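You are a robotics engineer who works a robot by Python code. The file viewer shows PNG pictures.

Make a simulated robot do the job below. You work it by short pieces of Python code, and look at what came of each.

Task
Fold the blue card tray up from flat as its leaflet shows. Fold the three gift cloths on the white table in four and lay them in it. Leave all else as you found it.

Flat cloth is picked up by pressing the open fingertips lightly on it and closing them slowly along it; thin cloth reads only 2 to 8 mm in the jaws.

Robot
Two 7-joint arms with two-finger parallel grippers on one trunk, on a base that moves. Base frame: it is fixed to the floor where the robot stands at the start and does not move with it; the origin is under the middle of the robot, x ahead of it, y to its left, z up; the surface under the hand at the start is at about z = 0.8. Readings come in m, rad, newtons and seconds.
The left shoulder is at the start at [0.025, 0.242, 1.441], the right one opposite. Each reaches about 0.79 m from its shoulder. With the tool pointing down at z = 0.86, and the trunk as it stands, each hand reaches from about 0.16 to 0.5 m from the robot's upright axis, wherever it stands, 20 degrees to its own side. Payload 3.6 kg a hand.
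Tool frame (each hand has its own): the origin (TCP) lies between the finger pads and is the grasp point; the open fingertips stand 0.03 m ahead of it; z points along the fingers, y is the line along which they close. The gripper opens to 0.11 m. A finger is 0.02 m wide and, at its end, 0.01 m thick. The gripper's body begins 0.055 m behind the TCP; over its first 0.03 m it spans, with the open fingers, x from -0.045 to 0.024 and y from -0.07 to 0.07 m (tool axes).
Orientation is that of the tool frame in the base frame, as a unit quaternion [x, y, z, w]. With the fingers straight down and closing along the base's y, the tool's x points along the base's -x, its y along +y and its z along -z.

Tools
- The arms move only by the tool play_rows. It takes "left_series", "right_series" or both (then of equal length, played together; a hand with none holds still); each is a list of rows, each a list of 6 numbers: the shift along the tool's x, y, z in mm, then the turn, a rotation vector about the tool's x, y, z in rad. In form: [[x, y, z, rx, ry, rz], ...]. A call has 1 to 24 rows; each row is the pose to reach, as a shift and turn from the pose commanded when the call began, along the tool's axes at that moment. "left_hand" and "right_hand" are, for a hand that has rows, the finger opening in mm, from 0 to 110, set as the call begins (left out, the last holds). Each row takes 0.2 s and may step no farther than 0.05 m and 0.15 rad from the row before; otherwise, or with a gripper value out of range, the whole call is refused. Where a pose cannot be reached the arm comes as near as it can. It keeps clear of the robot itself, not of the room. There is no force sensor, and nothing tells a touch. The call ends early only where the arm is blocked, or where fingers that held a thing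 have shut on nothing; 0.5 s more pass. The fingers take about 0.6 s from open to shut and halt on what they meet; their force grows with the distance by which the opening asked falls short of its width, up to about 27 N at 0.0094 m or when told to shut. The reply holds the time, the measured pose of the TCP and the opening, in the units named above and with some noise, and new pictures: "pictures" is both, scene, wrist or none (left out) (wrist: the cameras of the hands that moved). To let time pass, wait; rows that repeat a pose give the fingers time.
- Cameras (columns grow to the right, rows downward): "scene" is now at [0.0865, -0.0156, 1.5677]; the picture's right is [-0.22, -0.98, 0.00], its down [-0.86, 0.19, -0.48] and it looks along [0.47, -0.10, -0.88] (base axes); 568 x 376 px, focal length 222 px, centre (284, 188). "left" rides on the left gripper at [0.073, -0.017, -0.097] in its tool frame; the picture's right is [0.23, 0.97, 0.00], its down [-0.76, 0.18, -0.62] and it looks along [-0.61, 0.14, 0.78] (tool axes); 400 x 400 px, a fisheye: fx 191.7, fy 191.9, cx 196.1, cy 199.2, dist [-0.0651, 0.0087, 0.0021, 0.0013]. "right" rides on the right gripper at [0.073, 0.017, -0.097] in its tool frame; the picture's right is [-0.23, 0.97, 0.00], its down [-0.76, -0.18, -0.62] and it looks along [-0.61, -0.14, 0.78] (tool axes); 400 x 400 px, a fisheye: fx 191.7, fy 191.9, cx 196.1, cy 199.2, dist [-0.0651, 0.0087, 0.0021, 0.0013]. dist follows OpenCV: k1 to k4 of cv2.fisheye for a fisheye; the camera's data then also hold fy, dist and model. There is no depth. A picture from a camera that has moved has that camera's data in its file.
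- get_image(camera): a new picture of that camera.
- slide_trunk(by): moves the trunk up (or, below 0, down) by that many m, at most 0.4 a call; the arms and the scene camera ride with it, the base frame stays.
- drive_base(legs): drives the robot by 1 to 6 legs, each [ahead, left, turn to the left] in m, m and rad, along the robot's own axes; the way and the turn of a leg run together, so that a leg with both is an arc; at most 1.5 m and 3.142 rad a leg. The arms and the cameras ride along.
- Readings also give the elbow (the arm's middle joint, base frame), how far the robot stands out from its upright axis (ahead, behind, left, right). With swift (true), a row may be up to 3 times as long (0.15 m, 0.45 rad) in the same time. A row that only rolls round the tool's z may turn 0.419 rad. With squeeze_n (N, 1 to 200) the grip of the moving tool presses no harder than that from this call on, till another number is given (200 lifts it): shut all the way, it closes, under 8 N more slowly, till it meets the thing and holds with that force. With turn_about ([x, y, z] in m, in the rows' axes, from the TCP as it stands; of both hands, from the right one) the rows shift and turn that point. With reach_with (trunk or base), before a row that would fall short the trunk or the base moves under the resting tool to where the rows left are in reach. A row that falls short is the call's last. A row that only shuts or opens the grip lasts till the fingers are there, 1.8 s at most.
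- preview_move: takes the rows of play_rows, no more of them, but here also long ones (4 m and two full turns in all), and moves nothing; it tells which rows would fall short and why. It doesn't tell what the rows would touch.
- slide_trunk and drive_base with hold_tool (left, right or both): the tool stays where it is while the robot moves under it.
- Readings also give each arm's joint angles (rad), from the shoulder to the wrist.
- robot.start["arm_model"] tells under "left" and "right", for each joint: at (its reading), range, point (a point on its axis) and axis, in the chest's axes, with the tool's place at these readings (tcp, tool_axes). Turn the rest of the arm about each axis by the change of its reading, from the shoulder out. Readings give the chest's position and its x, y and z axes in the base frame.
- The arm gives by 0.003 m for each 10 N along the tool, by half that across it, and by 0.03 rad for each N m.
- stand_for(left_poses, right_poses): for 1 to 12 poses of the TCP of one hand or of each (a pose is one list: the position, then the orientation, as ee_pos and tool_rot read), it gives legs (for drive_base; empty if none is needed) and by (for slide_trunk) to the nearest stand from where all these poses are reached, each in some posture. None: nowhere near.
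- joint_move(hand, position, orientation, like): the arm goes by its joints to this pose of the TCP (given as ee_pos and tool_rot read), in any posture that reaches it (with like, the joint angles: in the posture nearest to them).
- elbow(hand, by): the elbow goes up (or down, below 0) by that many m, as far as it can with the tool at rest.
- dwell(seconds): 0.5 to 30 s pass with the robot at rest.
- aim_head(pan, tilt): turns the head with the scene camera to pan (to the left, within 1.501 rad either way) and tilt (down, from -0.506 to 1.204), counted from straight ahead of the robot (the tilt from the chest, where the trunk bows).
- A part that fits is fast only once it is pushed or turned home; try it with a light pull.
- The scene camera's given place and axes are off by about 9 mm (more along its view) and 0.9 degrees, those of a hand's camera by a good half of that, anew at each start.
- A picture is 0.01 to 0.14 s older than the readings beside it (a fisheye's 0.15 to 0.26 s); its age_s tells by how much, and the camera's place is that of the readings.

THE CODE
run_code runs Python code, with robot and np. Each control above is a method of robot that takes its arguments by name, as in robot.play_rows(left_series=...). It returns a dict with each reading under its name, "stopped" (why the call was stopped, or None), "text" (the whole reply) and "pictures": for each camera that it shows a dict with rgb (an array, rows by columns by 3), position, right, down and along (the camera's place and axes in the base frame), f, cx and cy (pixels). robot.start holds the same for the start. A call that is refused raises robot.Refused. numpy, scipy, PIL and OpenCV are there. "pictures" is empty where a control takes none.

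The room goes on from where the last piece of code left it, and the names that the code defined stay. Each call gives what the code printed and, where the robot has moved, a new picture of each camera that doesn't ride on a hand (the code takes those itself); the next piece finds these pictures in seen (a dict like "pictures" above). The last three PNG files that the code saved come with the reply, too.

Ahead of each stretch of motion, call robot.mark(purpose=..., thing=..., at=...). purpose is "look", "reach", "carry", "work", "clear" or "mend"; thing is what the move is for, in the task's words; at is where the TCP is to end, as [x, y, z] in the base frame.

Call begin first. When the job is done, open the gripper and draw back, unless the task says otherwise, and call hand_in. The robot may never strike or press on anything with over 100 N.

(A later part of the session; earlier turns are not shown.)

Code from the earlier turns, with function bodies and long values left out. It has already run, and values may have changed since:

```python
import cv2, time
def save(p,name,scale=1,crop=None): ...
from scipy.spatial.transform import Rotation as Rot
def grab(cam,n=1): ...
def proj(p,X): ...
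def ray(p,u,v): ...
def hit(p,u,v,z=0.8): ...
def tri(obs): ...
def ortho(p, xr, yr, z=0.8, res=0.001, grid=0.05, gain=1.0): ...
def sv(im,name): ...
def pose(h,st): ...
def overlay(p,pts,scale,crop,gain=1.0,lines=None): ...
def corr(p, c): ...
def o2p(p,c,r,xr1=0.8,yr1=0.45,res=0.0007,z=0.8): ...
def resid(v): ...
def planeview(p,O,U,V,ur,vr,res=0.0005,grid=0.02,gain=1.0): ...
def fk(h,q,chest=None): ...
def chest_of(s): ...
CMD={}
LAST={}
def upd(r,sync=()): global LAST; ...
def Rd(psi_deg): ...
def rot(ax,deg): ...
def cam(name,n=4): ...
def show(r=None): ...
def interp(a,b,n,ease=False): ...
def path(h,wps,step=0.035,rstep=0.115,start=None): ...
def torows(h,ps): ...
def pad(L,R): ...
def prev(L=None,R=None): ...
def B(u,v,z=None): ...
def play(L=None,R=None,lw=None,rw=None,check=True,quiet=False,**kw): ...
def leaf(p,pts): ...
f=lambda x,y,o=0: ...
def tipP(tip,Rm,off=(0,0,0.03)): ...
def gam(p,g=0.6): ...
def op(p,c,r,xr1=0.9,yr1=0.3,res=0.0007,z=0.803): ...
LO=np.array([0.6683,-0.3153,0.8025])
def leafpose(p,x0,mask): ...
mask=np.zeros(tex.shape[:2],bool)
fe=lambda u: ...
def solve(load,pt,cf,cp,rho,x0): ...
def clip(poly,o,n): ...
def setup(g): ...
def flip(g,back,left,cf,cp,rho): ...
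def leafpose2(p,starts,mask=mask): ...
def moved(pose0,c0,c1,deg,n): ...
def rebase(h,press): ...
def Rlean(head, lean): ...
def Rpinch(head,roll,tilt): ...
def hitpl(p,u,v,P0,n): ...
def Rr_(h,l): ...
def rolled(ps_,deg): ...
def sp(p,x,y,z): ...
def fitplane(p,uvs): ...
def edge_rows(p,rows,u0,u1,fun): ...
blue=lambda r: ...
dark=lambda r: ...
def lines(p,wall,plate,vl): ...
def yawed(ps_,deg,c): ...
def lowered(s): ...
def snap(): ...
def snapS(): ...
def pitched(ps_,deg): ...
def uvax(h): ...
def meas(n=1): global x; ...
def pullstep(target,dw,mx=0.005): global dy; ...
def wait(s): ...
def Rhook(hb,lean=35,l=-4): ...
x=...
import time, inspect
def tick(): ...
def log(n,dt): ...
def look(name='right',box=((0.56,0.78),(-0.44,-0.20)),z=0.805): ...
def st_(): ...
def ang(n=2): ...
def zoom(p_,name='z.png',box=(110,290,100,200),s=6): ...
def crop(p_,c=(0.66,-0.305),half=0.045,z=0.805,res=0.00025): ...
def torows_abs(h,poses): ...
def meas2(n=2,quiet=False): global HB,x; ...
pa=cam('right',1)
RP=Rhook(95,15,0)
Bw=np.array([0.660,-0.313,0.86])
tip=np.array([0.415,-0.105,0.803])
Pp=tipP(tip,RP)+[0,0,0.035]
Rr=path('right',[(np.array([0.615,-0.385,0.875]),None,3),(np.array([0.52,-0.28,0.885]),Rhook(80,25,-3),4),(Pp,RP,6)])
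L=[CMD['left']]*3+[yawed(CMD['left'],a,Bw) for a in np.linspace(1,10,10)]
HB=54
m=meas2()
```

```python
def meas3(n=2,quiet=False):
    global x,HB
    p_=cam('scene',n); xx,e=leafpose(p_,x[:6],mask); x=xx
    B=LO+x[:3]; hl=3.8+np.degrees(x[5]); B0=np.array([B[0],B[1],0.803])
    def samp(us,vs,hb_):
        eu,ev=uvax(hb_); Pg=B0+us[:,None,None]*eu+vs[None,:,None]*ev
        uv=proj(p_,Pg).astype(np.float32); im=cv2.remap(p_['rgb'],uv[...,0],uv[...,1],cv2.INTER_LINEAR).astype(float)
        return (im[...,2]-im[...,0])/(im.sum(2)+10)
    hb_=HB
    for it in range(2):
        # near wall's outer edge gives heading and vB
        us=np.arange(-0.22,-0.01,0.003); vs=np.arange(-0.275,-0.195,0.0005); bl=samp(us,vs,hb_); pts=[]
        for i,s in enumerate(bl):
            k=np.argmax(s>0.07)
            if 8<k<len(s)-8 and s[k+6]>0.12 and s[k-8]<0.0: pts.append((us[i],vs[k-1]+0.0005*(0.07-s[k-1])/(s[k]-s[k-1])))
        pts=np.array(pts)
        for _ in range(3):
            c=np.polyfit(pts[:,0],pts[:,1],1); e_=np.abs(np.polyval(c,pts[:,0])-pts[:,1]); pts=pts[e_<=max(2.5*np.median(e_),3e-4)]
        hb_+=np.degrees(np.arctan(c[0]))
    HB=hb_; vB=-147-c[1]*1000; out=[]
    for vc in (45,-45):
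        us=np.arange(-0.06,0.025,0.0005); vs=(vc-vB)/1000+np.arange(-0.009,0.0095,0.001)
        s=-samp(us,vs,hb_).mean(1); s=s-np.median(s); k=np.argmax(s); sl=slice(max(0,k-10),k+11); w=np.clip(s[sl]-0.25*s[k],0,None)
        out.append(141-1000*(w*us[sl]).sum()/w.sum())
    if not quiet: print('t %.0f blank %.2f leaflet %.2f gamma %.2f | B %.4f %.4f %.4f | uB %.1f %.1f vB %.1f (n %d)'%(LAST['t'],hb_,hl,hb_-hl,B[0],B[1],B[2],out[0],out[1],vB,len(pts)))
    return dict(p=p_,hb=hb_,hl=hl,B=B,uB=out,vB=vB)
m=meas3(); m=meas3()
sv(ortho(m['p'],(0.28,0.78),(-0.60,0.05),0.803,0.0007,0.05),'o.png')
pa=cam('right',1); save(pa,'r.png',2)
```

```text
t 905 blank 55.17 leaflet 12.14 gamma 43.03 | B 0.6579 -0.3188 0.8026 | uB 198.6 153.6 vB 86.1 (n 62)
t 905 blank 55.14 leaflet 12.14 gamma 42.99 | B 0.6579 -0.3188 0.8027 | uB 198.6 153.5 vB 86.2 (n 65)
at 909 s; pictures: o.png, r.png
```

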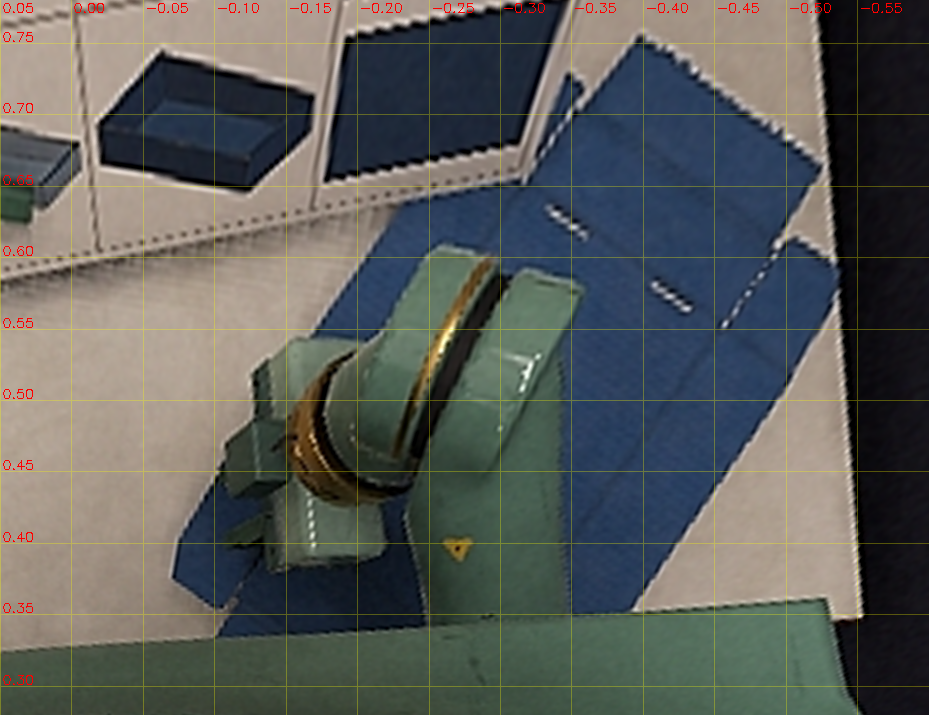

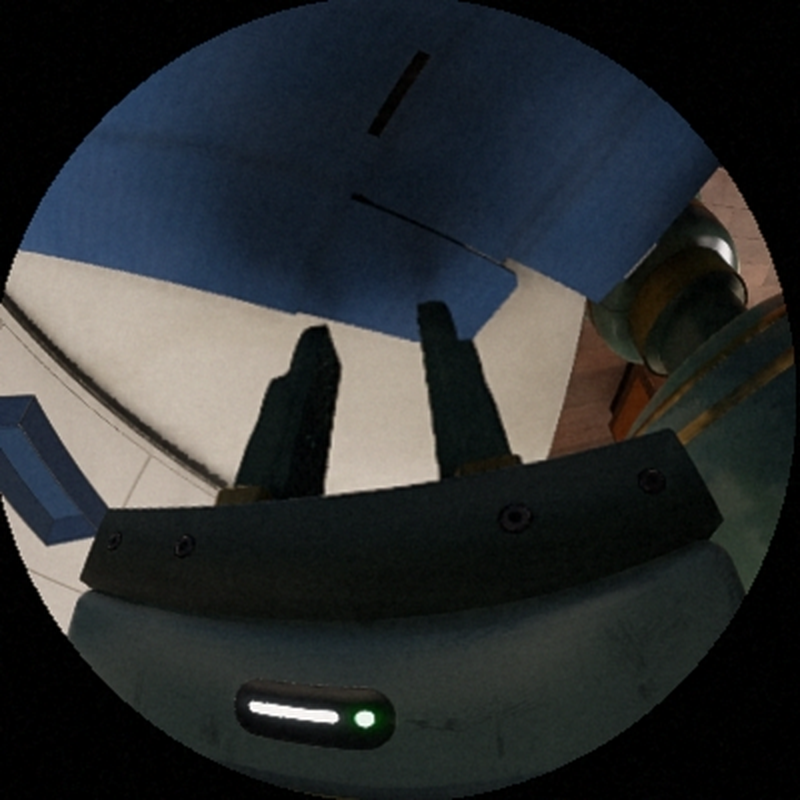

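```python
src=inspect.getsource(meas3).replace("us=np.arange(-0.06,0.025,0.0005)","us=np.arange(-0.04,0.025,0.0005)"); exec(src)
Pd=tipP(tip+[0,0,0.0],RP)
robot.mark(purpose='work',thing='blue card tray',at=list(Pd))
play(None,path('right',[(Pd+[0,0,0.010],RP,2),(Pd,RP,3)]))
```

```text
left [0.6049 0.0524 0.862 ] err mm [-0.5 -1.2 -0.8] rot err [ 0.005 -0.001 -0.008] w 0.0029 elbow [0.32, 0.3018, 0.9521] q [0.449, 0.269, -0.447, 1.347, 2.068, -1.513, -0.489]
right [ 0.4147 -0.1129  0.8372] err mm [-1.  -0.2  5.2] rot err [ 0.008 -0.008  0.   ] w 0.0305 elbow [0.1562, -0.2451, 0.9281] q [-0.239, -0.044, -0.302, 2.325, 2.293, 2.485, 0.897]
t 910.5 stopped None base [0.1612, -0.0244, 0.083] out [0.52, 0.3, 0.38, 0.3] chest [0.1988, -0.0208, 1.2317]
at 911 s; pictures: scene
```

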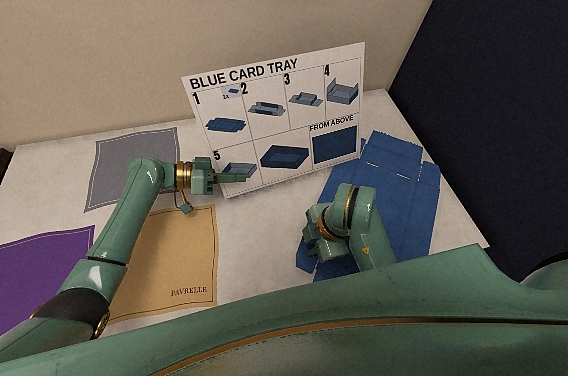

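```python
def twist(deg,n=6,dz=0.0):
    L=[yawed(CMD['left'],-deg*k/n,Bw) for k in range(1,n+1)]
    Rr=path('right',[(CMD['right'][0]+[0,0,dz],None,1)]) if dz else None
    play(L,Rr,quiet=True); errs()
def errs():
    r=LAST
    print('   L',np.round((pose('left',r)[0]-CMD['left'][0])*1000,1),'yaw %.3f'%Rot.from_matrix(pose('left',r)[1]@CMD['left'][1].T).as_rotvec()[2],'w',r['left_width'],' R',np.round((pose('right',r)[0]-CMD['right'][0])*1000,1),'w',r['right_width'])
m=meas3()
twist(2.0,6,-0.002); m=meas3()
for i in range(2):
    wait(4); errs(); m=meas3()
```

```text
t 910 blank 56.71 leaflet 12.98 gamma 43.73 | B 0.6617 -0.3196 0.8022 | uB 152.1 152.0 vB 88.0 (n 67)
   L [-0.3 -0.2 -0.7] yaw -0.000 w 0.0029  R [-0.8  0.   6.1] w 0.0304
t 916 blank 55.67 leaflet 11.39 gamma 44.27 | B 0.6616 -0.3208 0.8026 | uB 151.9 151.8 vB 87.7 (n 68)
!! stopped (right hand): the arm was blocked; the commanded pose is now the measured one
left [0.6187 0.0553 0.8619] err mm [ 0.5  0.  -0.9] rot err [ 0.003  0.005 -0.001] w 0.003 elbow [0.338, 0.298, 0.959] q [0.511, 0.253, -0.457, 1.253, 2.114, -1.566, -0.508]
right [ 0.4149 -0.1129  0.8361] err mm [-0.8 -0.2  6.1] rot err [ 0.007 -0.01  -0.   ] w 0.0304 elbow [0.1569, -0.2511, 0.9271] q [-0.236, -0.023, -0.314, 2.323, 2.318, 2.47, 0.934]
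t 917.2 stopped stopped (right hand): the arm was blocked; the commanded pose is now the measured one base [0.1613, -0.0244, 0.083] out [0.54, 0.3, 0.38, 0.3] chest [0.1999, -0.0208, 1.2317]
Traceback (most recent call last):
  File "code130", line 11, in <module>
    wait(4); errs(); m=meas3()
    ~~~~^^^
  File "code104", line 4, in wait
    if r['stopped']: print('!!',r['stopped']); show(); raise RuntimeError('stopped')
                                                       ^^^^^^^^^^^^^^^^^^^^^^^^^^^^^
RuntimeError: stopped
at 917 s; pictures: scene
```

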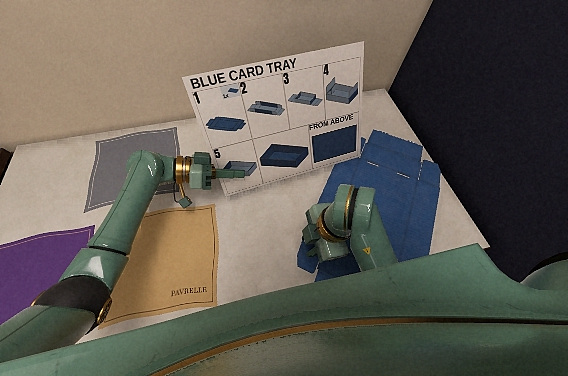

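```python
r=robot.dwell(seconds=0.5); upd(r,('left','right')); print(r['stopped'])
ims=[]
for i in range(6):
    r=robot.dwell(seconds=1.0); upd(r); errs()
    p_=cam('right',1); ims.append(cv2.resize((255*(p_['rgb'][40:240,100:300]/255.)**0.6).astype(np.uint8),None,fx=2,fy=2))
    if i%2: m=meas3(1)
sv(np.vstack([np.hstack(ims[:3]),np.hstack(ims[3:])]),'seq.png')
```

```text
None
   L [-0.1  0.2  0. ] yaw -0.002 w 0.003  R [0.  0.1 0. ] w 0.0304
   L [0.  0.1 0. ] yaw -0.003 w 0.003  R [0.  0.1 0. ] w 0.0304
t 923 blank 55.09 leaflet 11.31 gamma 43.78 | B 0.6616 -0.3209 0.8026 | uB 152.2 152.3 vB 87.6 (n 60)
   L [-0.1  0.   0.1] yaw -0.001 w 0.0029  R [0.  0.1 0. ] w 0.0304
   L [-0.1  0.1  0.2] yaw -0.002 w 0.003  R [ 0.   0.1 -0.1] w 0.0304
t 926 blank 54.97 leaflet 11.37 gamma 43.60 | B 0.6623 -0.3209 0.8023 | uB 152.3 152.6 vB 87.8 (n 65)
   L [-0.2  0.   0. ] yaw -0.003 w 0.003  R [0.  0.1 0. ] w 0.0304
   L [0.  0.  0.1] yaw -0.001 w 0.003  R [0.  0.1 0. ] w 0.0304
t 928 blank 54.69 leaflet 11.34 gamma 43.35 | B 0.6623 -0.3208 0.8024 | uB 152.5 152.5 vB 87.9 (n 62)
at 929 s; pictures: scene, seq.png
```

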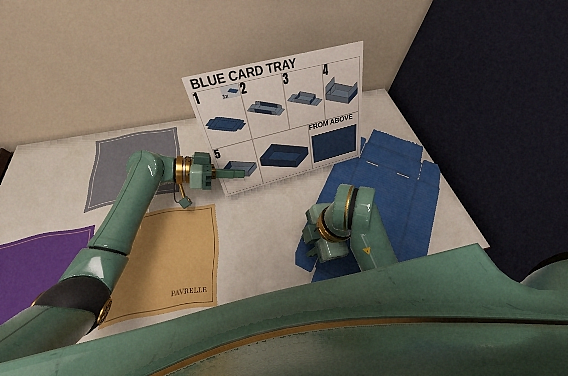

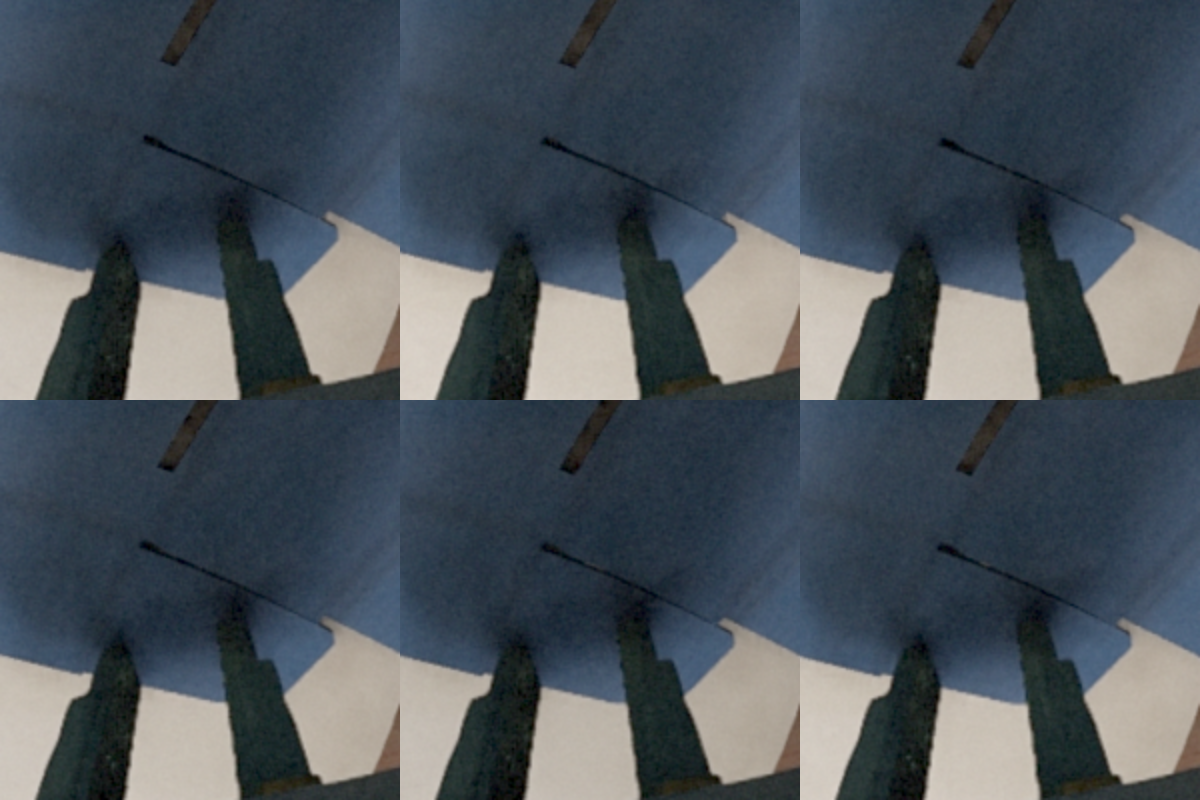

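```python
show()
def snap():
    p_=cam('right',1); return cv2.resize((255*(p_['rgb'][40:240,100:300]/255.)**0.6).astype(np.uint8),None,fx=2,fy=2)
ims=[snap()]
play(None,path('right',[(CMD['right'][0]+[0,0,-0.004],None,3)]),quiet=True); errs(); ims.append(snap()); m=meas3(1)
wait(2); errs(); ims.append(snap()); m=meas3(1)
twist(1.0,5); ims.append(snap()); m=meas3(1)
twist(1.0,5); ims.append(snap()); m=meas3(1)
wait(2); errs(); ims.append(snap()); m=meas3(1)
sv(np.vstack([np.hstack(ims[:3]),np.hstack(ims[3:])]),'seq.png')
show()
```

```text
left [0.6185 0.0551 0.8616] err mm [0.  0.  0.1] rot err [-0.001  0.001 -0.001] w 0.003 elbow [0.337, 0.2981, 0.959] q [0.508, 0.253, -0.456, 1.255, 2.108, -1.56, -0.51]
right [ 0.4148 -0.1131  0.836 ] err mm [0.  0.1 0. ] rot err [0. 0. 0.] w 0.0304 elbow [0.1569, -0.2511, 0.9271] q [-0.236, -0.021, -0.314, 2.321, 2.32, 2.471, 0.934]
t 928.5 stopped None base [0.1612, -0.0244, 0.083] out [0.54, 0.3, 0.38, 0.3] chest [0.1997, -0.0208, 1.2318]
   L [-0.4  0.3  0.1] yaw -0.002 w 0.003  R [-0.4  0.5  3.8] w 0.0304
t 933 blank 54.42 leaflet 11.28 gamma 43.14 | B 0.6615 -0.3207 0.8027 | uB 152.5 152.5 vB 88.2 (n 65)
!! stopped (right hand): the arm was blocked; the commanded pose is now the measured one
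left [0.6187 0.055  0.8621] err mm [ 0.2 -0.1  0.6] rot err [-0.001  0.001  0.001] w 0.003 elbow [0.3368, 0.298, 0.9591] q [0.508, 0.253, -0.456, 1.258, 2.107, -1.559, -0.508]
right [ 0.415  -0.1135  0.8359] err mm [ 0.2 -0.3  3.9] rot err [-0.     0.003  0.002] w 0.0304 elbow [0.1579, -0.2509, 0.9271] q [-0.234, -0.021, -0.311, 2.323, 2.318, 2.473, 0.93]
t 934.4 stopped stopped (right hand): the arm was blocked; the commanded pose is now the measured one base [0.1612, -0.0244, 0.083] out [0.54, 0.3, 0.38, 0.3] chest [0.1995, -0.021, 1.232]
Traceback (most recent call last):
  File "code132", line 6, in <module>
    wait(2); errs(); ims.append(snap()); m=meas3(1)
    ~~~~^^^
  File "code104", line 4, in wait
    if r['stopped']: print('!!',r['stopped']); show(); raise RuntimeError('stopped')
                                                       ^^^^^^^^^^^^^^^^^^^^^^^^^^^^^
RuntimeError: stopped
at 935 s; pictures: scene
```

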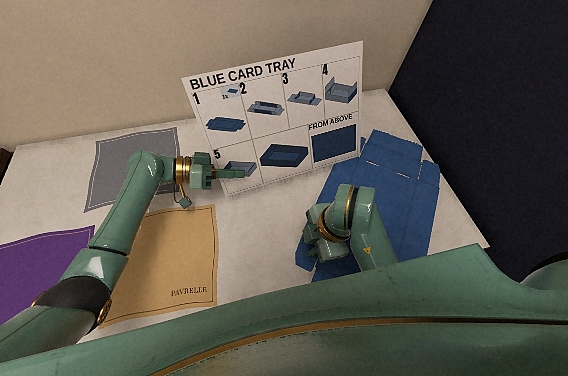

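```python
r=robot.dwell(seconds=0.5); upd(r,('left','right'))
P=CMD['right'][0]; eu,ev=uvax(54)
Pt=P+0.055*ev+0.01*eu; Pt[2]=0.834
robot.mark(purpose='reach',thing='blue card tray',at=list(Pt))
play(None,path('right',[(P+[0,0,0.012]+0.008*ev,RP,2),(Pt+[0,0,0.012],RP,3),(Pt+[0,0,-0.004],RP,4)]),rw=6)
wait(2); errs()
play(None,path('right',[(CMD['right'][0]+[0.0025,0,0],RP,2)]),quiet=True); errs()
for i in range(3): wait(2); errs()
m=meas3(1)
pa=cam('right',1); save(pa,'r.png',2)
```

```text
left [0.6178 0.0553 0.8614] err mm [-0.1  0.2  0.3] rot err [-0.003  0.002 -0.006] w 0.0029 elbow [0.3368, 0.298, 0.9591] q [0.508, 0.251, -0.456, 1.25, 2.114, -1.564, -0.513]
right [ 0.4547 -0.0741  0.8327] err mm [-0.7  0.8  2.7] rot err [ 0.006  0.002 -0.001] w 0.0068 elbow [0.2121, -0.2391, 0.9191] q [-0.052, -0.037, -0.401, 2.15, 2.342, 2.47, 1.051]
t 940.4 stopped None base [0.1612, -0.0244, 0.083] out [0.54, 0.3, 0.38, 0.3] chest [0.1991, -0.0209, 1.2325]
   L [-0.2  0.3  0.2] yaw -0.006 w 0.0029  R [-0.7  0.8  2.7] w 0.0068
   L [-0.4  0.1  0.9] yaw -0.006 w 0.0029  R [-2.7  0.9  2.7] w 0.006
   L [-0.4  0.2  0.9] yaw -0.005 w 0.0029  R [-2.3  0.9  2.9] w 0.0058
   L [-0.4  0.2  1. ] yaw -0.005 w 0.0029  R [-2.3  0.9  2.9] w 0.0058
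   L [-0.5  0.2  1. ] yaw -0.005 w 0.0029  R [-2.3  1.   2.9] w 0.0058
t 950 blank 53.81 leaflet 10.97 gamma 42.83 | B 0.6582 -0.3210 0.8022 | uB 151.9 152.0 vB 87.6 (n 63)
at 950 s; pictures: scene, r.png
```

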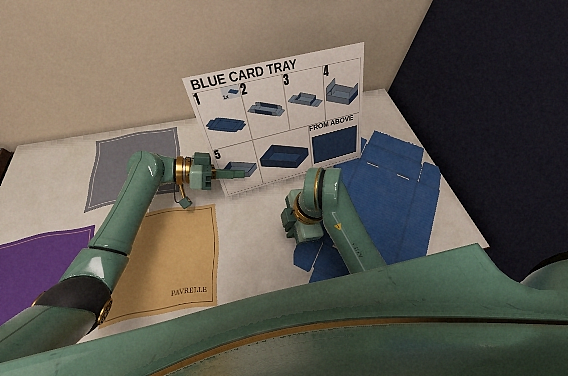

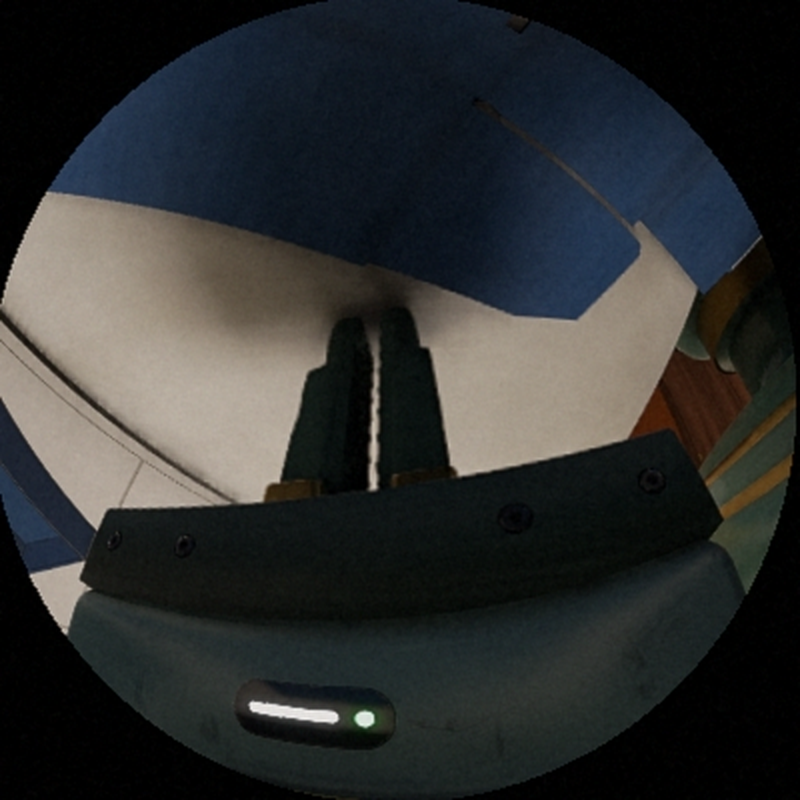

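```python
robot.mark(purpose='reach',thing='blue card tray',at=list(CMD['right'][0]+[0,0,0.02]))
play(None,path('right',[(CMD['right'][0]+[-0.002,0,0.022],RP,3)]),quiet=True)
r=robot.drive_base(legs=[[-0.0916,0.087,-0.483]],hold_tool='both'); upd(r); print(r['stopped']); show()
upd(r,('left','right'))
r=robot.aim_head(pan=-0.05,tilt=0.98); upd(r)
m=meas3(2); save(m['p'],'s.png',2)
```

```text
None
left [0.6187 0.055  0.8611] err mm [ 0.8 -0.1  0. ] rot err [-0.006  0.003 -0.004] w 0.003 elbow [0.3581, 0.359, 0.9561] q [0.295, 0.436, -0.171, 1.403, 2.066, -1.286, -0.534]
right [ 0.4562 -0.0745  0.8524] err mm [0.3 0.4 0.4] rot err [0.001 0.004 0.005] w 0.0068 elbow [0.187, -0.164, 0.9522] q [0.461, -0.154, -0.52, 1.59, 2.47, 2.524, 0.735]
t 955.7 stopped None base [0.083, 0.0727, -0.402] out [0.53, 0.32, 0.44, 0.3] chest [0.1213, 0.0596, 1.2325]
t 957 blank 53.84 leaflet 10.99 gamma 42.86 | B 0.6606 -0.3230 0.8043 | uB 149.7 150.3 vB 88.5 (n 68)
at 957 s; pictures: scene, s.png
```

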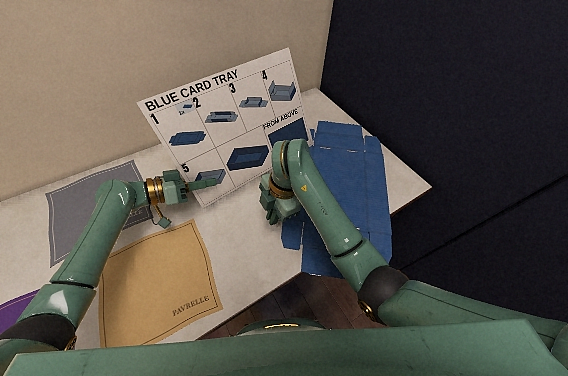

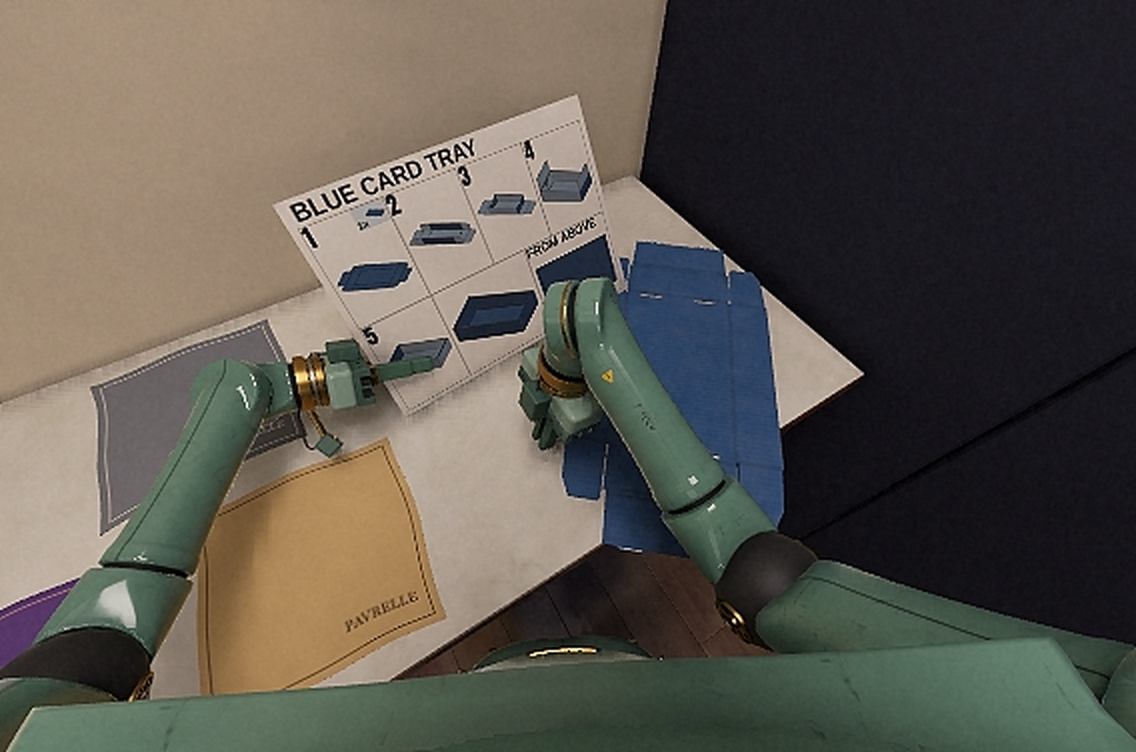

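```python
pa=cam('right',2)
o=ortho(pa,(0.34,0.56),(-0.24,0.0),0.804,0.00027,0.02); sv((255*(o/255.)**0.6).astype(np.uint8),'o2.png')
for hb_,lean in ((56,8),(65,8),(80,8)):
    Rm=Rhook(hb_,lean,0); Pt=tipP([0.437,-0.075,0.801],Rm)
    print(hb_,prev(None,path('right',[(Pt,Rm)])))
```

```text
56 every row is in reach
65 every row is in reach
80 every row is in reach
at 961 s; pictures: scene, o2.png
```

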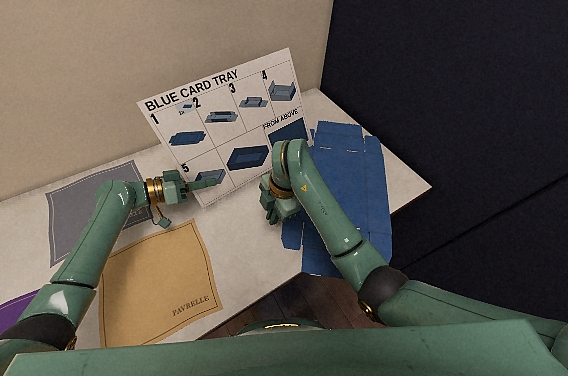

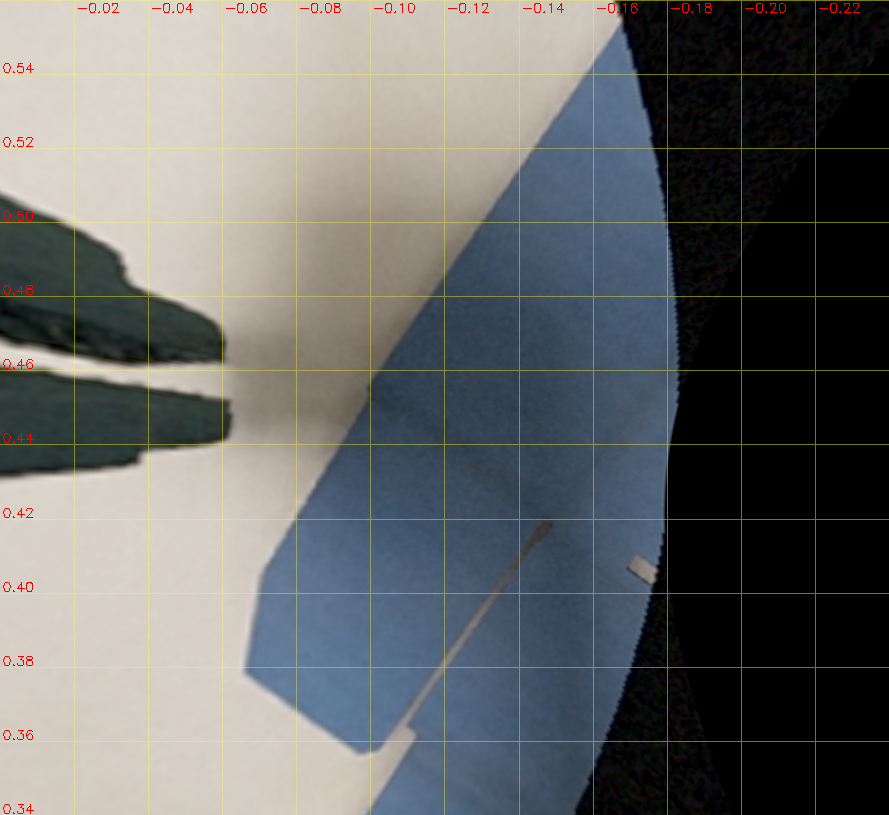

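```python
RK=Rhook(56,8,0); offe=np.array([0.01,0,0.03])
E=np.array([0.4715,-0.1058,0.8011])
Pk=tipP(E,RK,offe)
robot.mark(purpose='work',thing='blue card tray',at=list(Pk))
play(None,path('right',[(Pk+[0.001,0.002,0.012],RK,4),(Pk+[0,0,-0.0045],RK,4)]),rw=0); errs()
Bw=np.array([0.660,-0.318,0.86])
m=meas3(1)
twist(2.0,8); m=meas3(1)
wait(3); errs(); m=meas3(1)
pa=cam('right',1); zoom(pa,box=(110,290,80,200))
```

```text
left [0.6186 0.056  0.862 ] err mm [-0.1  1.   0.9] rot err [-0.009  0.006 -0.001] w 0.003 elbow [0.3589, 0.359, 0.9562] q [0.297, 0.435, -0.169, 1.396, 2.079, -1.292, -0.536]
right [ 0.4747 -0.1005  0.8327] err mm [-0.   0.6  5. ] rot err [ 0.001 -0.    -0.001] w 0.0 elbow [0.182, -0.1631, 0.9489] q [0.443, -0.152, -0.52, 1.557, 2.447, 2.304, 1.503]
t 963.8 stopped None base [0.0829, 0.0727, -0.402] out [0.53, 0.32, 0.44, 0.3] chest [0.1208, 0.06, 1.2327]
   L [-0.1  1.   0.9] yaw -0.001 w 0.003  R [-0.   0.6  5. ] w 0.0
t 964 blank 53.91 leaflet 10.83 gamma 43.09 | B 0.6590 -0.3227 0.8048 | uB 150.3 149.4 vB 88.4 (n 66)
   L [-0.7  0.4  0.7] yaw 0.000 w 0.0029  R [0.2 0.8 5. ] w 0.0
t 966 blank 52.79 leaflet 8.95 gamma 43.84 | B 0.6573 -0.3231 0.8058 | uB 148.5 148.1 vB 86.9 (n 67)
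   L [-0.6  1.5  1.4] yaw -0.000 w 0.003  R [0.2 0.9 5. ] w 0.0
t 970 blank 54.51 leaflet 8.92 gamma 45.59 | B 0.6586 -0.3221 0.8063 | uB 149.1 147.1 vB 88.3 (n 69)
at 970 s; pictures: scene, z.png
```

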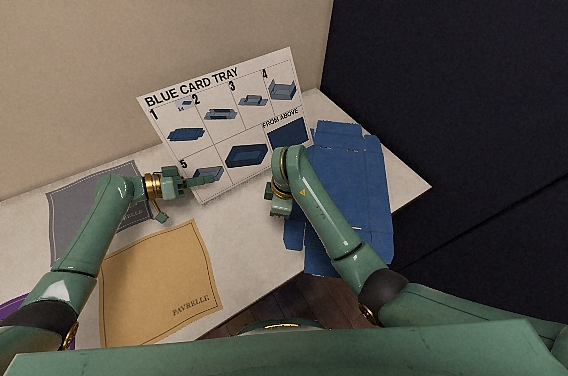

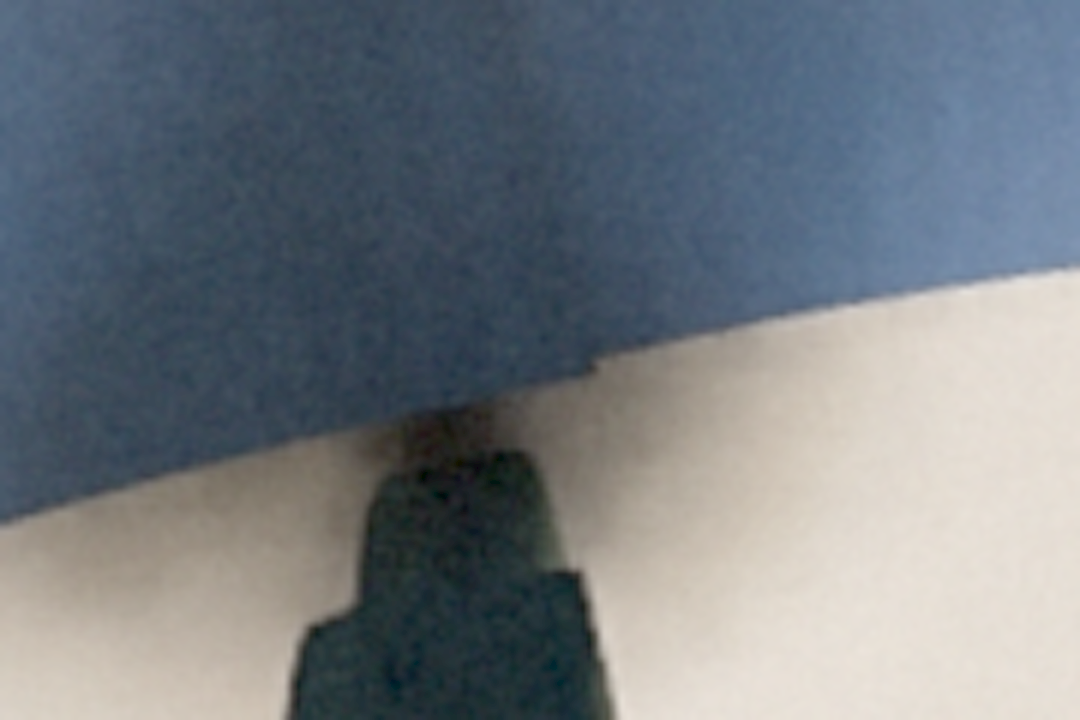

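```python
for i in range(5):
    wait(2); errs(); m=meas3(1)
save(m['p'],'s.png',2)
```

```text
L [-0.3  0.2  0.8] yaw 0.003 w 0.0032  R [0.2 0.9 5. ] w 0.0
t 975 blank 60.54 leaflet 9.22 gamma 51.32 | B 0.6634 -0.3218 0.8085 | uB 139.7 145.0 vB 89.6 (n 64)
   L [-0.4  0.4  0.5] yaw -0.000 w 0.0033  R [0.2 0.9 5. ] w 0.0
t 978 blank 61.29 leaflet 9.08 gamma 52.21 | B 0.6620 -0.3218 0.8091 | uB 139.1 141.1 vB 89.4 (n 64)
   L [-0.5  0.3  0.6] yaw -0.001 w 0.0033  R [0.2 0.9 5. ] w 0.0
t 980 blank 59.48 leaflet 8.92 gamma 50.56 | B 0.6606 -0.3218 0.8095 | uB 140.8 140.8 vB 89.2 (n 66)
   L [-0.3  0.5  0.4] yaw 0.003 w 0.0034  R [0.2 0.9 5. ] w 0.0
t 982 blank 57.98 leaflet 9.23 gamma 48.75 | B 0.6629 -0.3217 0.8100 | uB 137.7 140.1 vB 89.5 (n 58)
   L [-0.4  0.2  0.7] yaw 0.003 w 0.0033  R [0.2 0.9 5. ] w 0.0
t 984 blank 56.27 leaflet 9.10 gamma 47.17 | B 0.6616 -0.3215 0.8099 | uB 141.9 138.6 vB 88.6 (n 70)
at 985 s; pictures: scene, s.png
```

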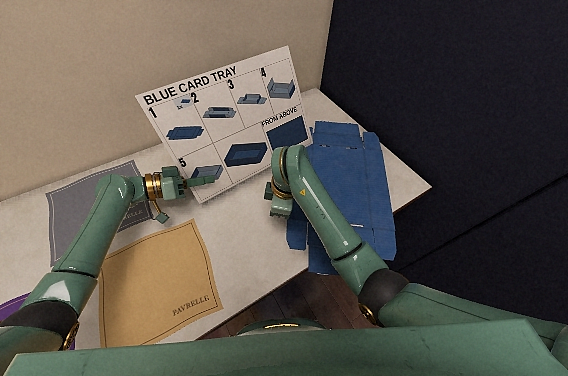

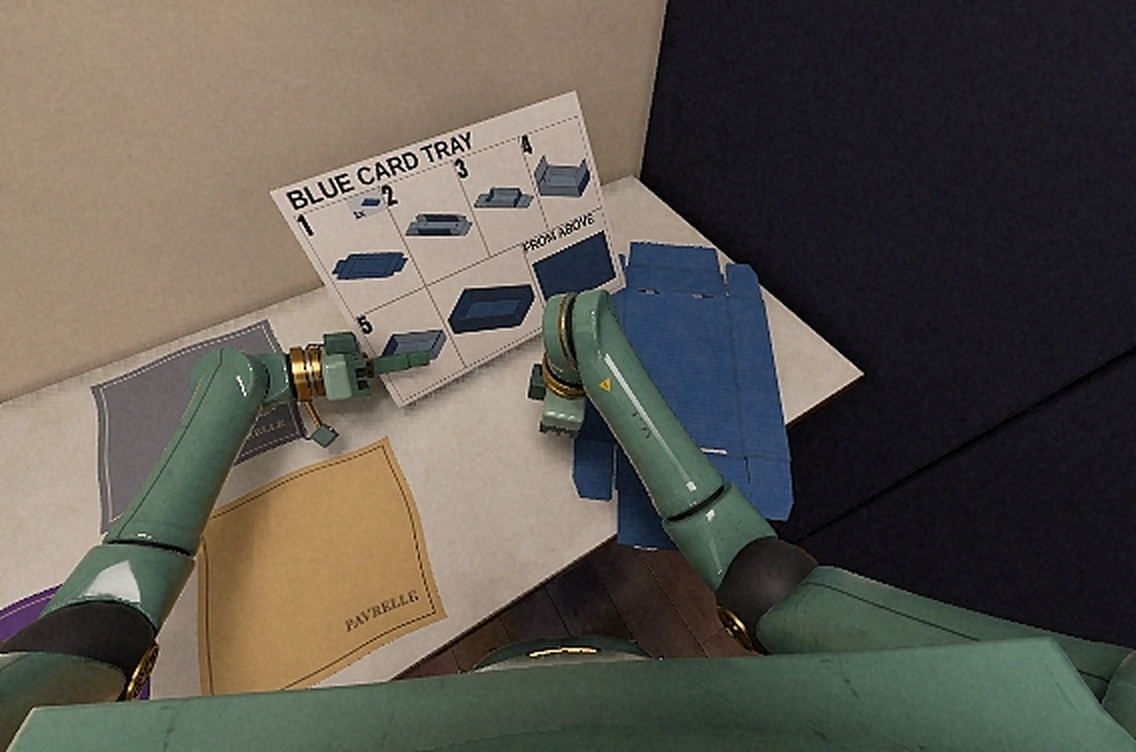

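```python
Bw=np.array([0.661,-0.320,0.86])
def sweep(dr,dl=0.0,n=20):
    Rr=[yawed(CMD['right'],dr*k/n,Bw) for k in range(1,n+1)]
    L=[yawed(CMD['left'],dl*k/n,Bw) for k in range(1,n+1)] if dl else None
    play(L,Rr,quiet=True); errs()
robot.mark(purpose='work',thing='blue card tray',at=list(yawed(CMD['right'],18,Bw)[0]))
m=meas3(1)
for i in range(3):
    sweep(6.0); HB+=5; m=meas3(1)
save(m['p'],'s.png',2)
pa=cam('right',1); save(pa,'r.png',2)
```

```text
t 984 blank 56.07 leaflet 9.11 gamma 46.97 | B 0.6616 -0.3217 0.8099 | uB 141.9 136.4 vB 88.7 (n 64)
   L [-2.3 -3.2 -1.1] yaw 0.003 w 0.0029  R [2.8 4.4 5. ] w 0.0
t 989 blank 58.61 leaflet 9.10 gamma 49.51 | B 0.6583 -0.3247 0.8064 | uB 145.9 147.4 vB 82.0 (n 68)
   L [-2.8 -4.5 -1.6] yaw 0.009 w 0.0029  R [2.9 5.2 5.1] w 0.0
t 995 blank 64.07 leaflet 9.47 gamma 54.60 | B 0.6613 -0.3259 0.8054 | uB 178.3 145.0 vB 83.2 (n 57)
   L [ 0.5  0.4 -0.2] yaw 0.005 w 0.0029  R [1.3 3.5 4.9] w 0.0
t 999 blank 71.72 leaflet 9.32 gamma 62.40 | B 0.6636 -0.3208 0.8054 | uB 143.1 145.5 vB 83.0 (n 35)
at 1000 s; pictures: scene, s.png, r.png
```

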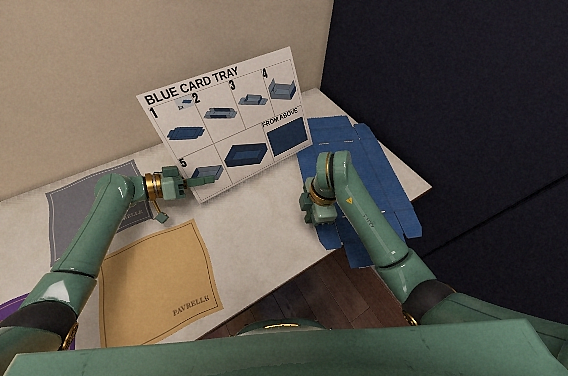

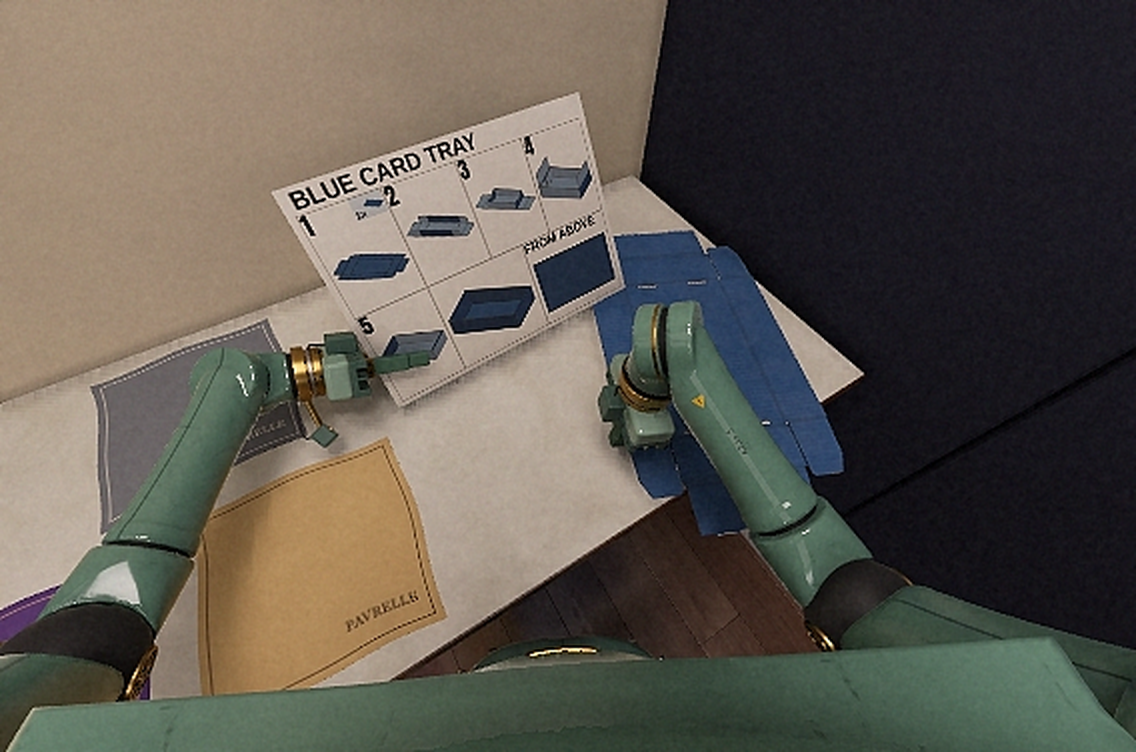

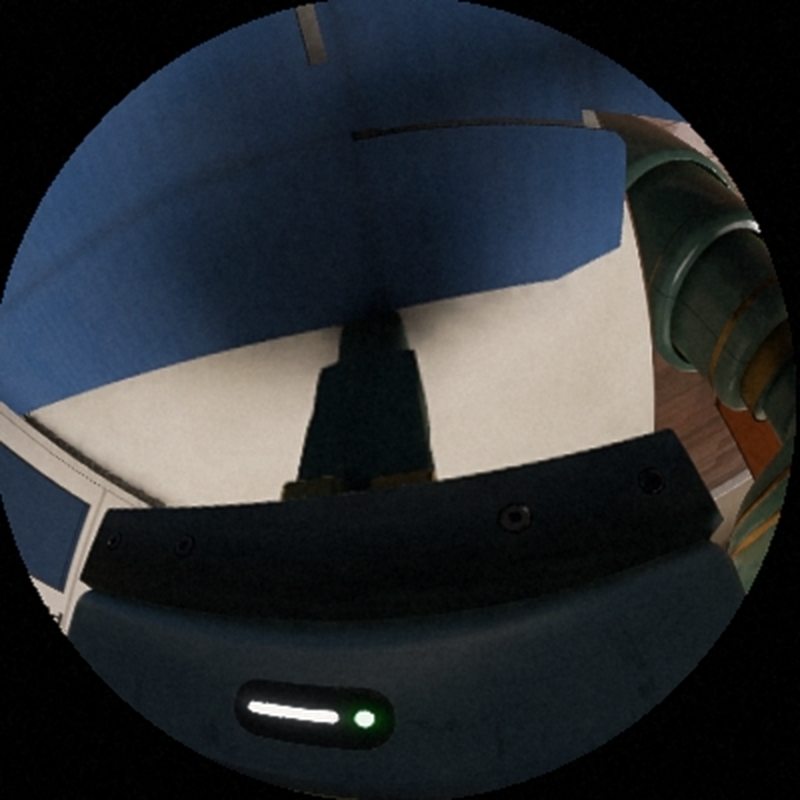

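```python
sv(ortho(m['p'],(0.30,0.82),(-0.62,-0.10),0.804,0.0006,0.05),'o.png')
o=ortho(pa,(0.30,0.70),(-0.36,-0.10),0.804,0.00045,0.05); sv((255*(o/255.)**0.6).astype(np.uint8),'o2.png')
print(pose('right',LAST)[0]+pose('right',LAST)[1]@offe)
```

```text
[ 0.4161 -0.1711  0.8014]
at 1000 s; pictures: o.png, o2.png
```

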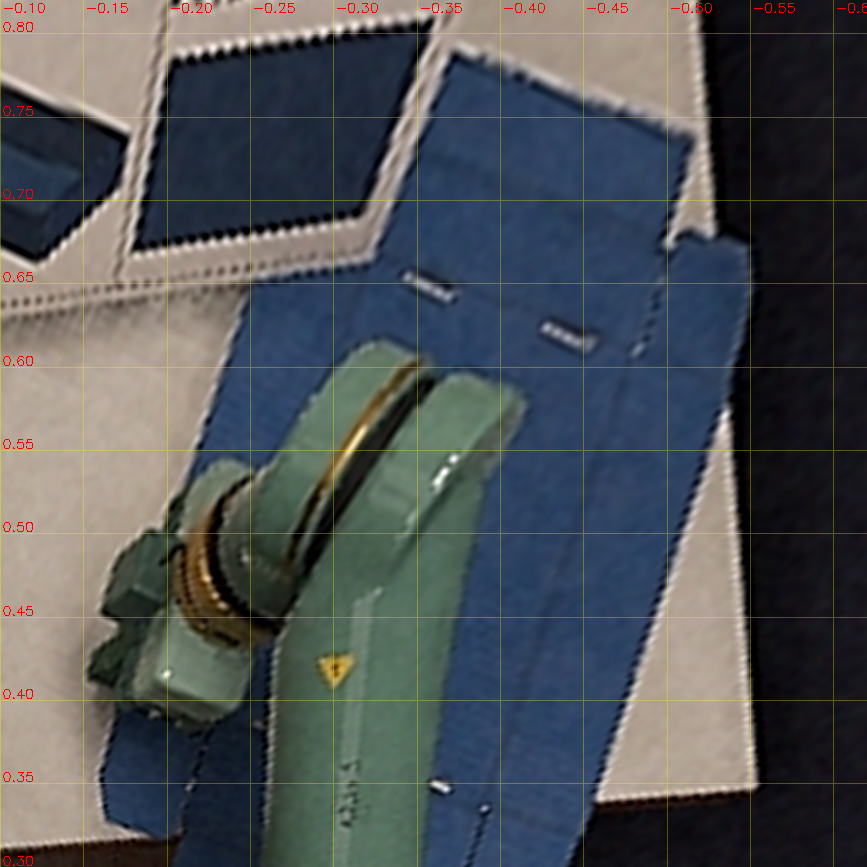

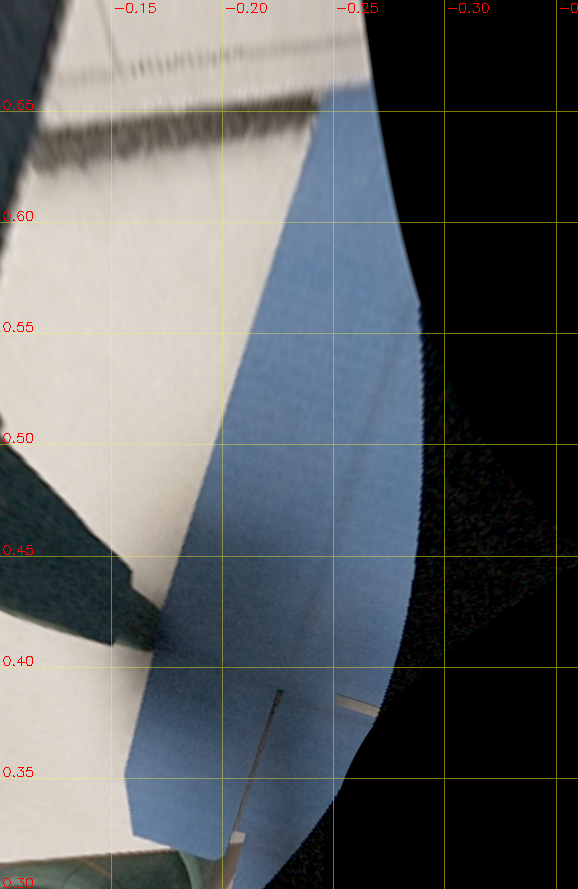

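```python
robot.mark(purpose='work',thing='blue card tray',at=list(yawed(CMD['right'],14,Bw)[0]))
m=meas3(1)
for i in range(3):
    sweep(4.5,-2.0); HB+=4.5; m=meas3(1)
sv(ortho(m['p'],(0.30,0.82),(-0.62,-0.10),0.804,0.0006,0.05),'o.png')
pa=cam('right',1); save(pa,'r.png',2)
```

```text
t 999 blank 71.49 leaflet 9.12 gamma 62.37 | B 0.6618 -0.3204 0.8048 | uB 141.9 143.6 vB 83.9 (n 41)
   L [-0.1 -0.6  0. ] yaw 0.021 w 0.003  R [2.6 5.5 5.1] w 0.0
t 1005 blank 74.45 leaflet 8.27 gamma 66.18 | B 0.6695 -0.3225 0.8088 | uB 137.8 135.5 vB 89.2 (n 30)
   L [ 0.2  0.8 -0.9] yaw 0.012 w 0.0029  R [1.9 4.8 5. ] w 0.0
t 1010 blank 79.09 leaflet 6.13 gamma 72.96 | B 0.6676 -0.3215 0.8073 | uB 135.2 132.4 vB 87.5 (n 16)
   L [ 0.1  0.6 -0.7] yaw 0.011 w 0.0029  R [1.2 4.4 4.8] w 0.0
t 1014 blank 83.31 leaflet 4.20 gamma 79.11 | B 0.6658 -0.3217 0.8078 | uB 127.7 125.9 vB 87.9 (n 3)
at 1016 s; pictures: scene, o.png, r.png
```

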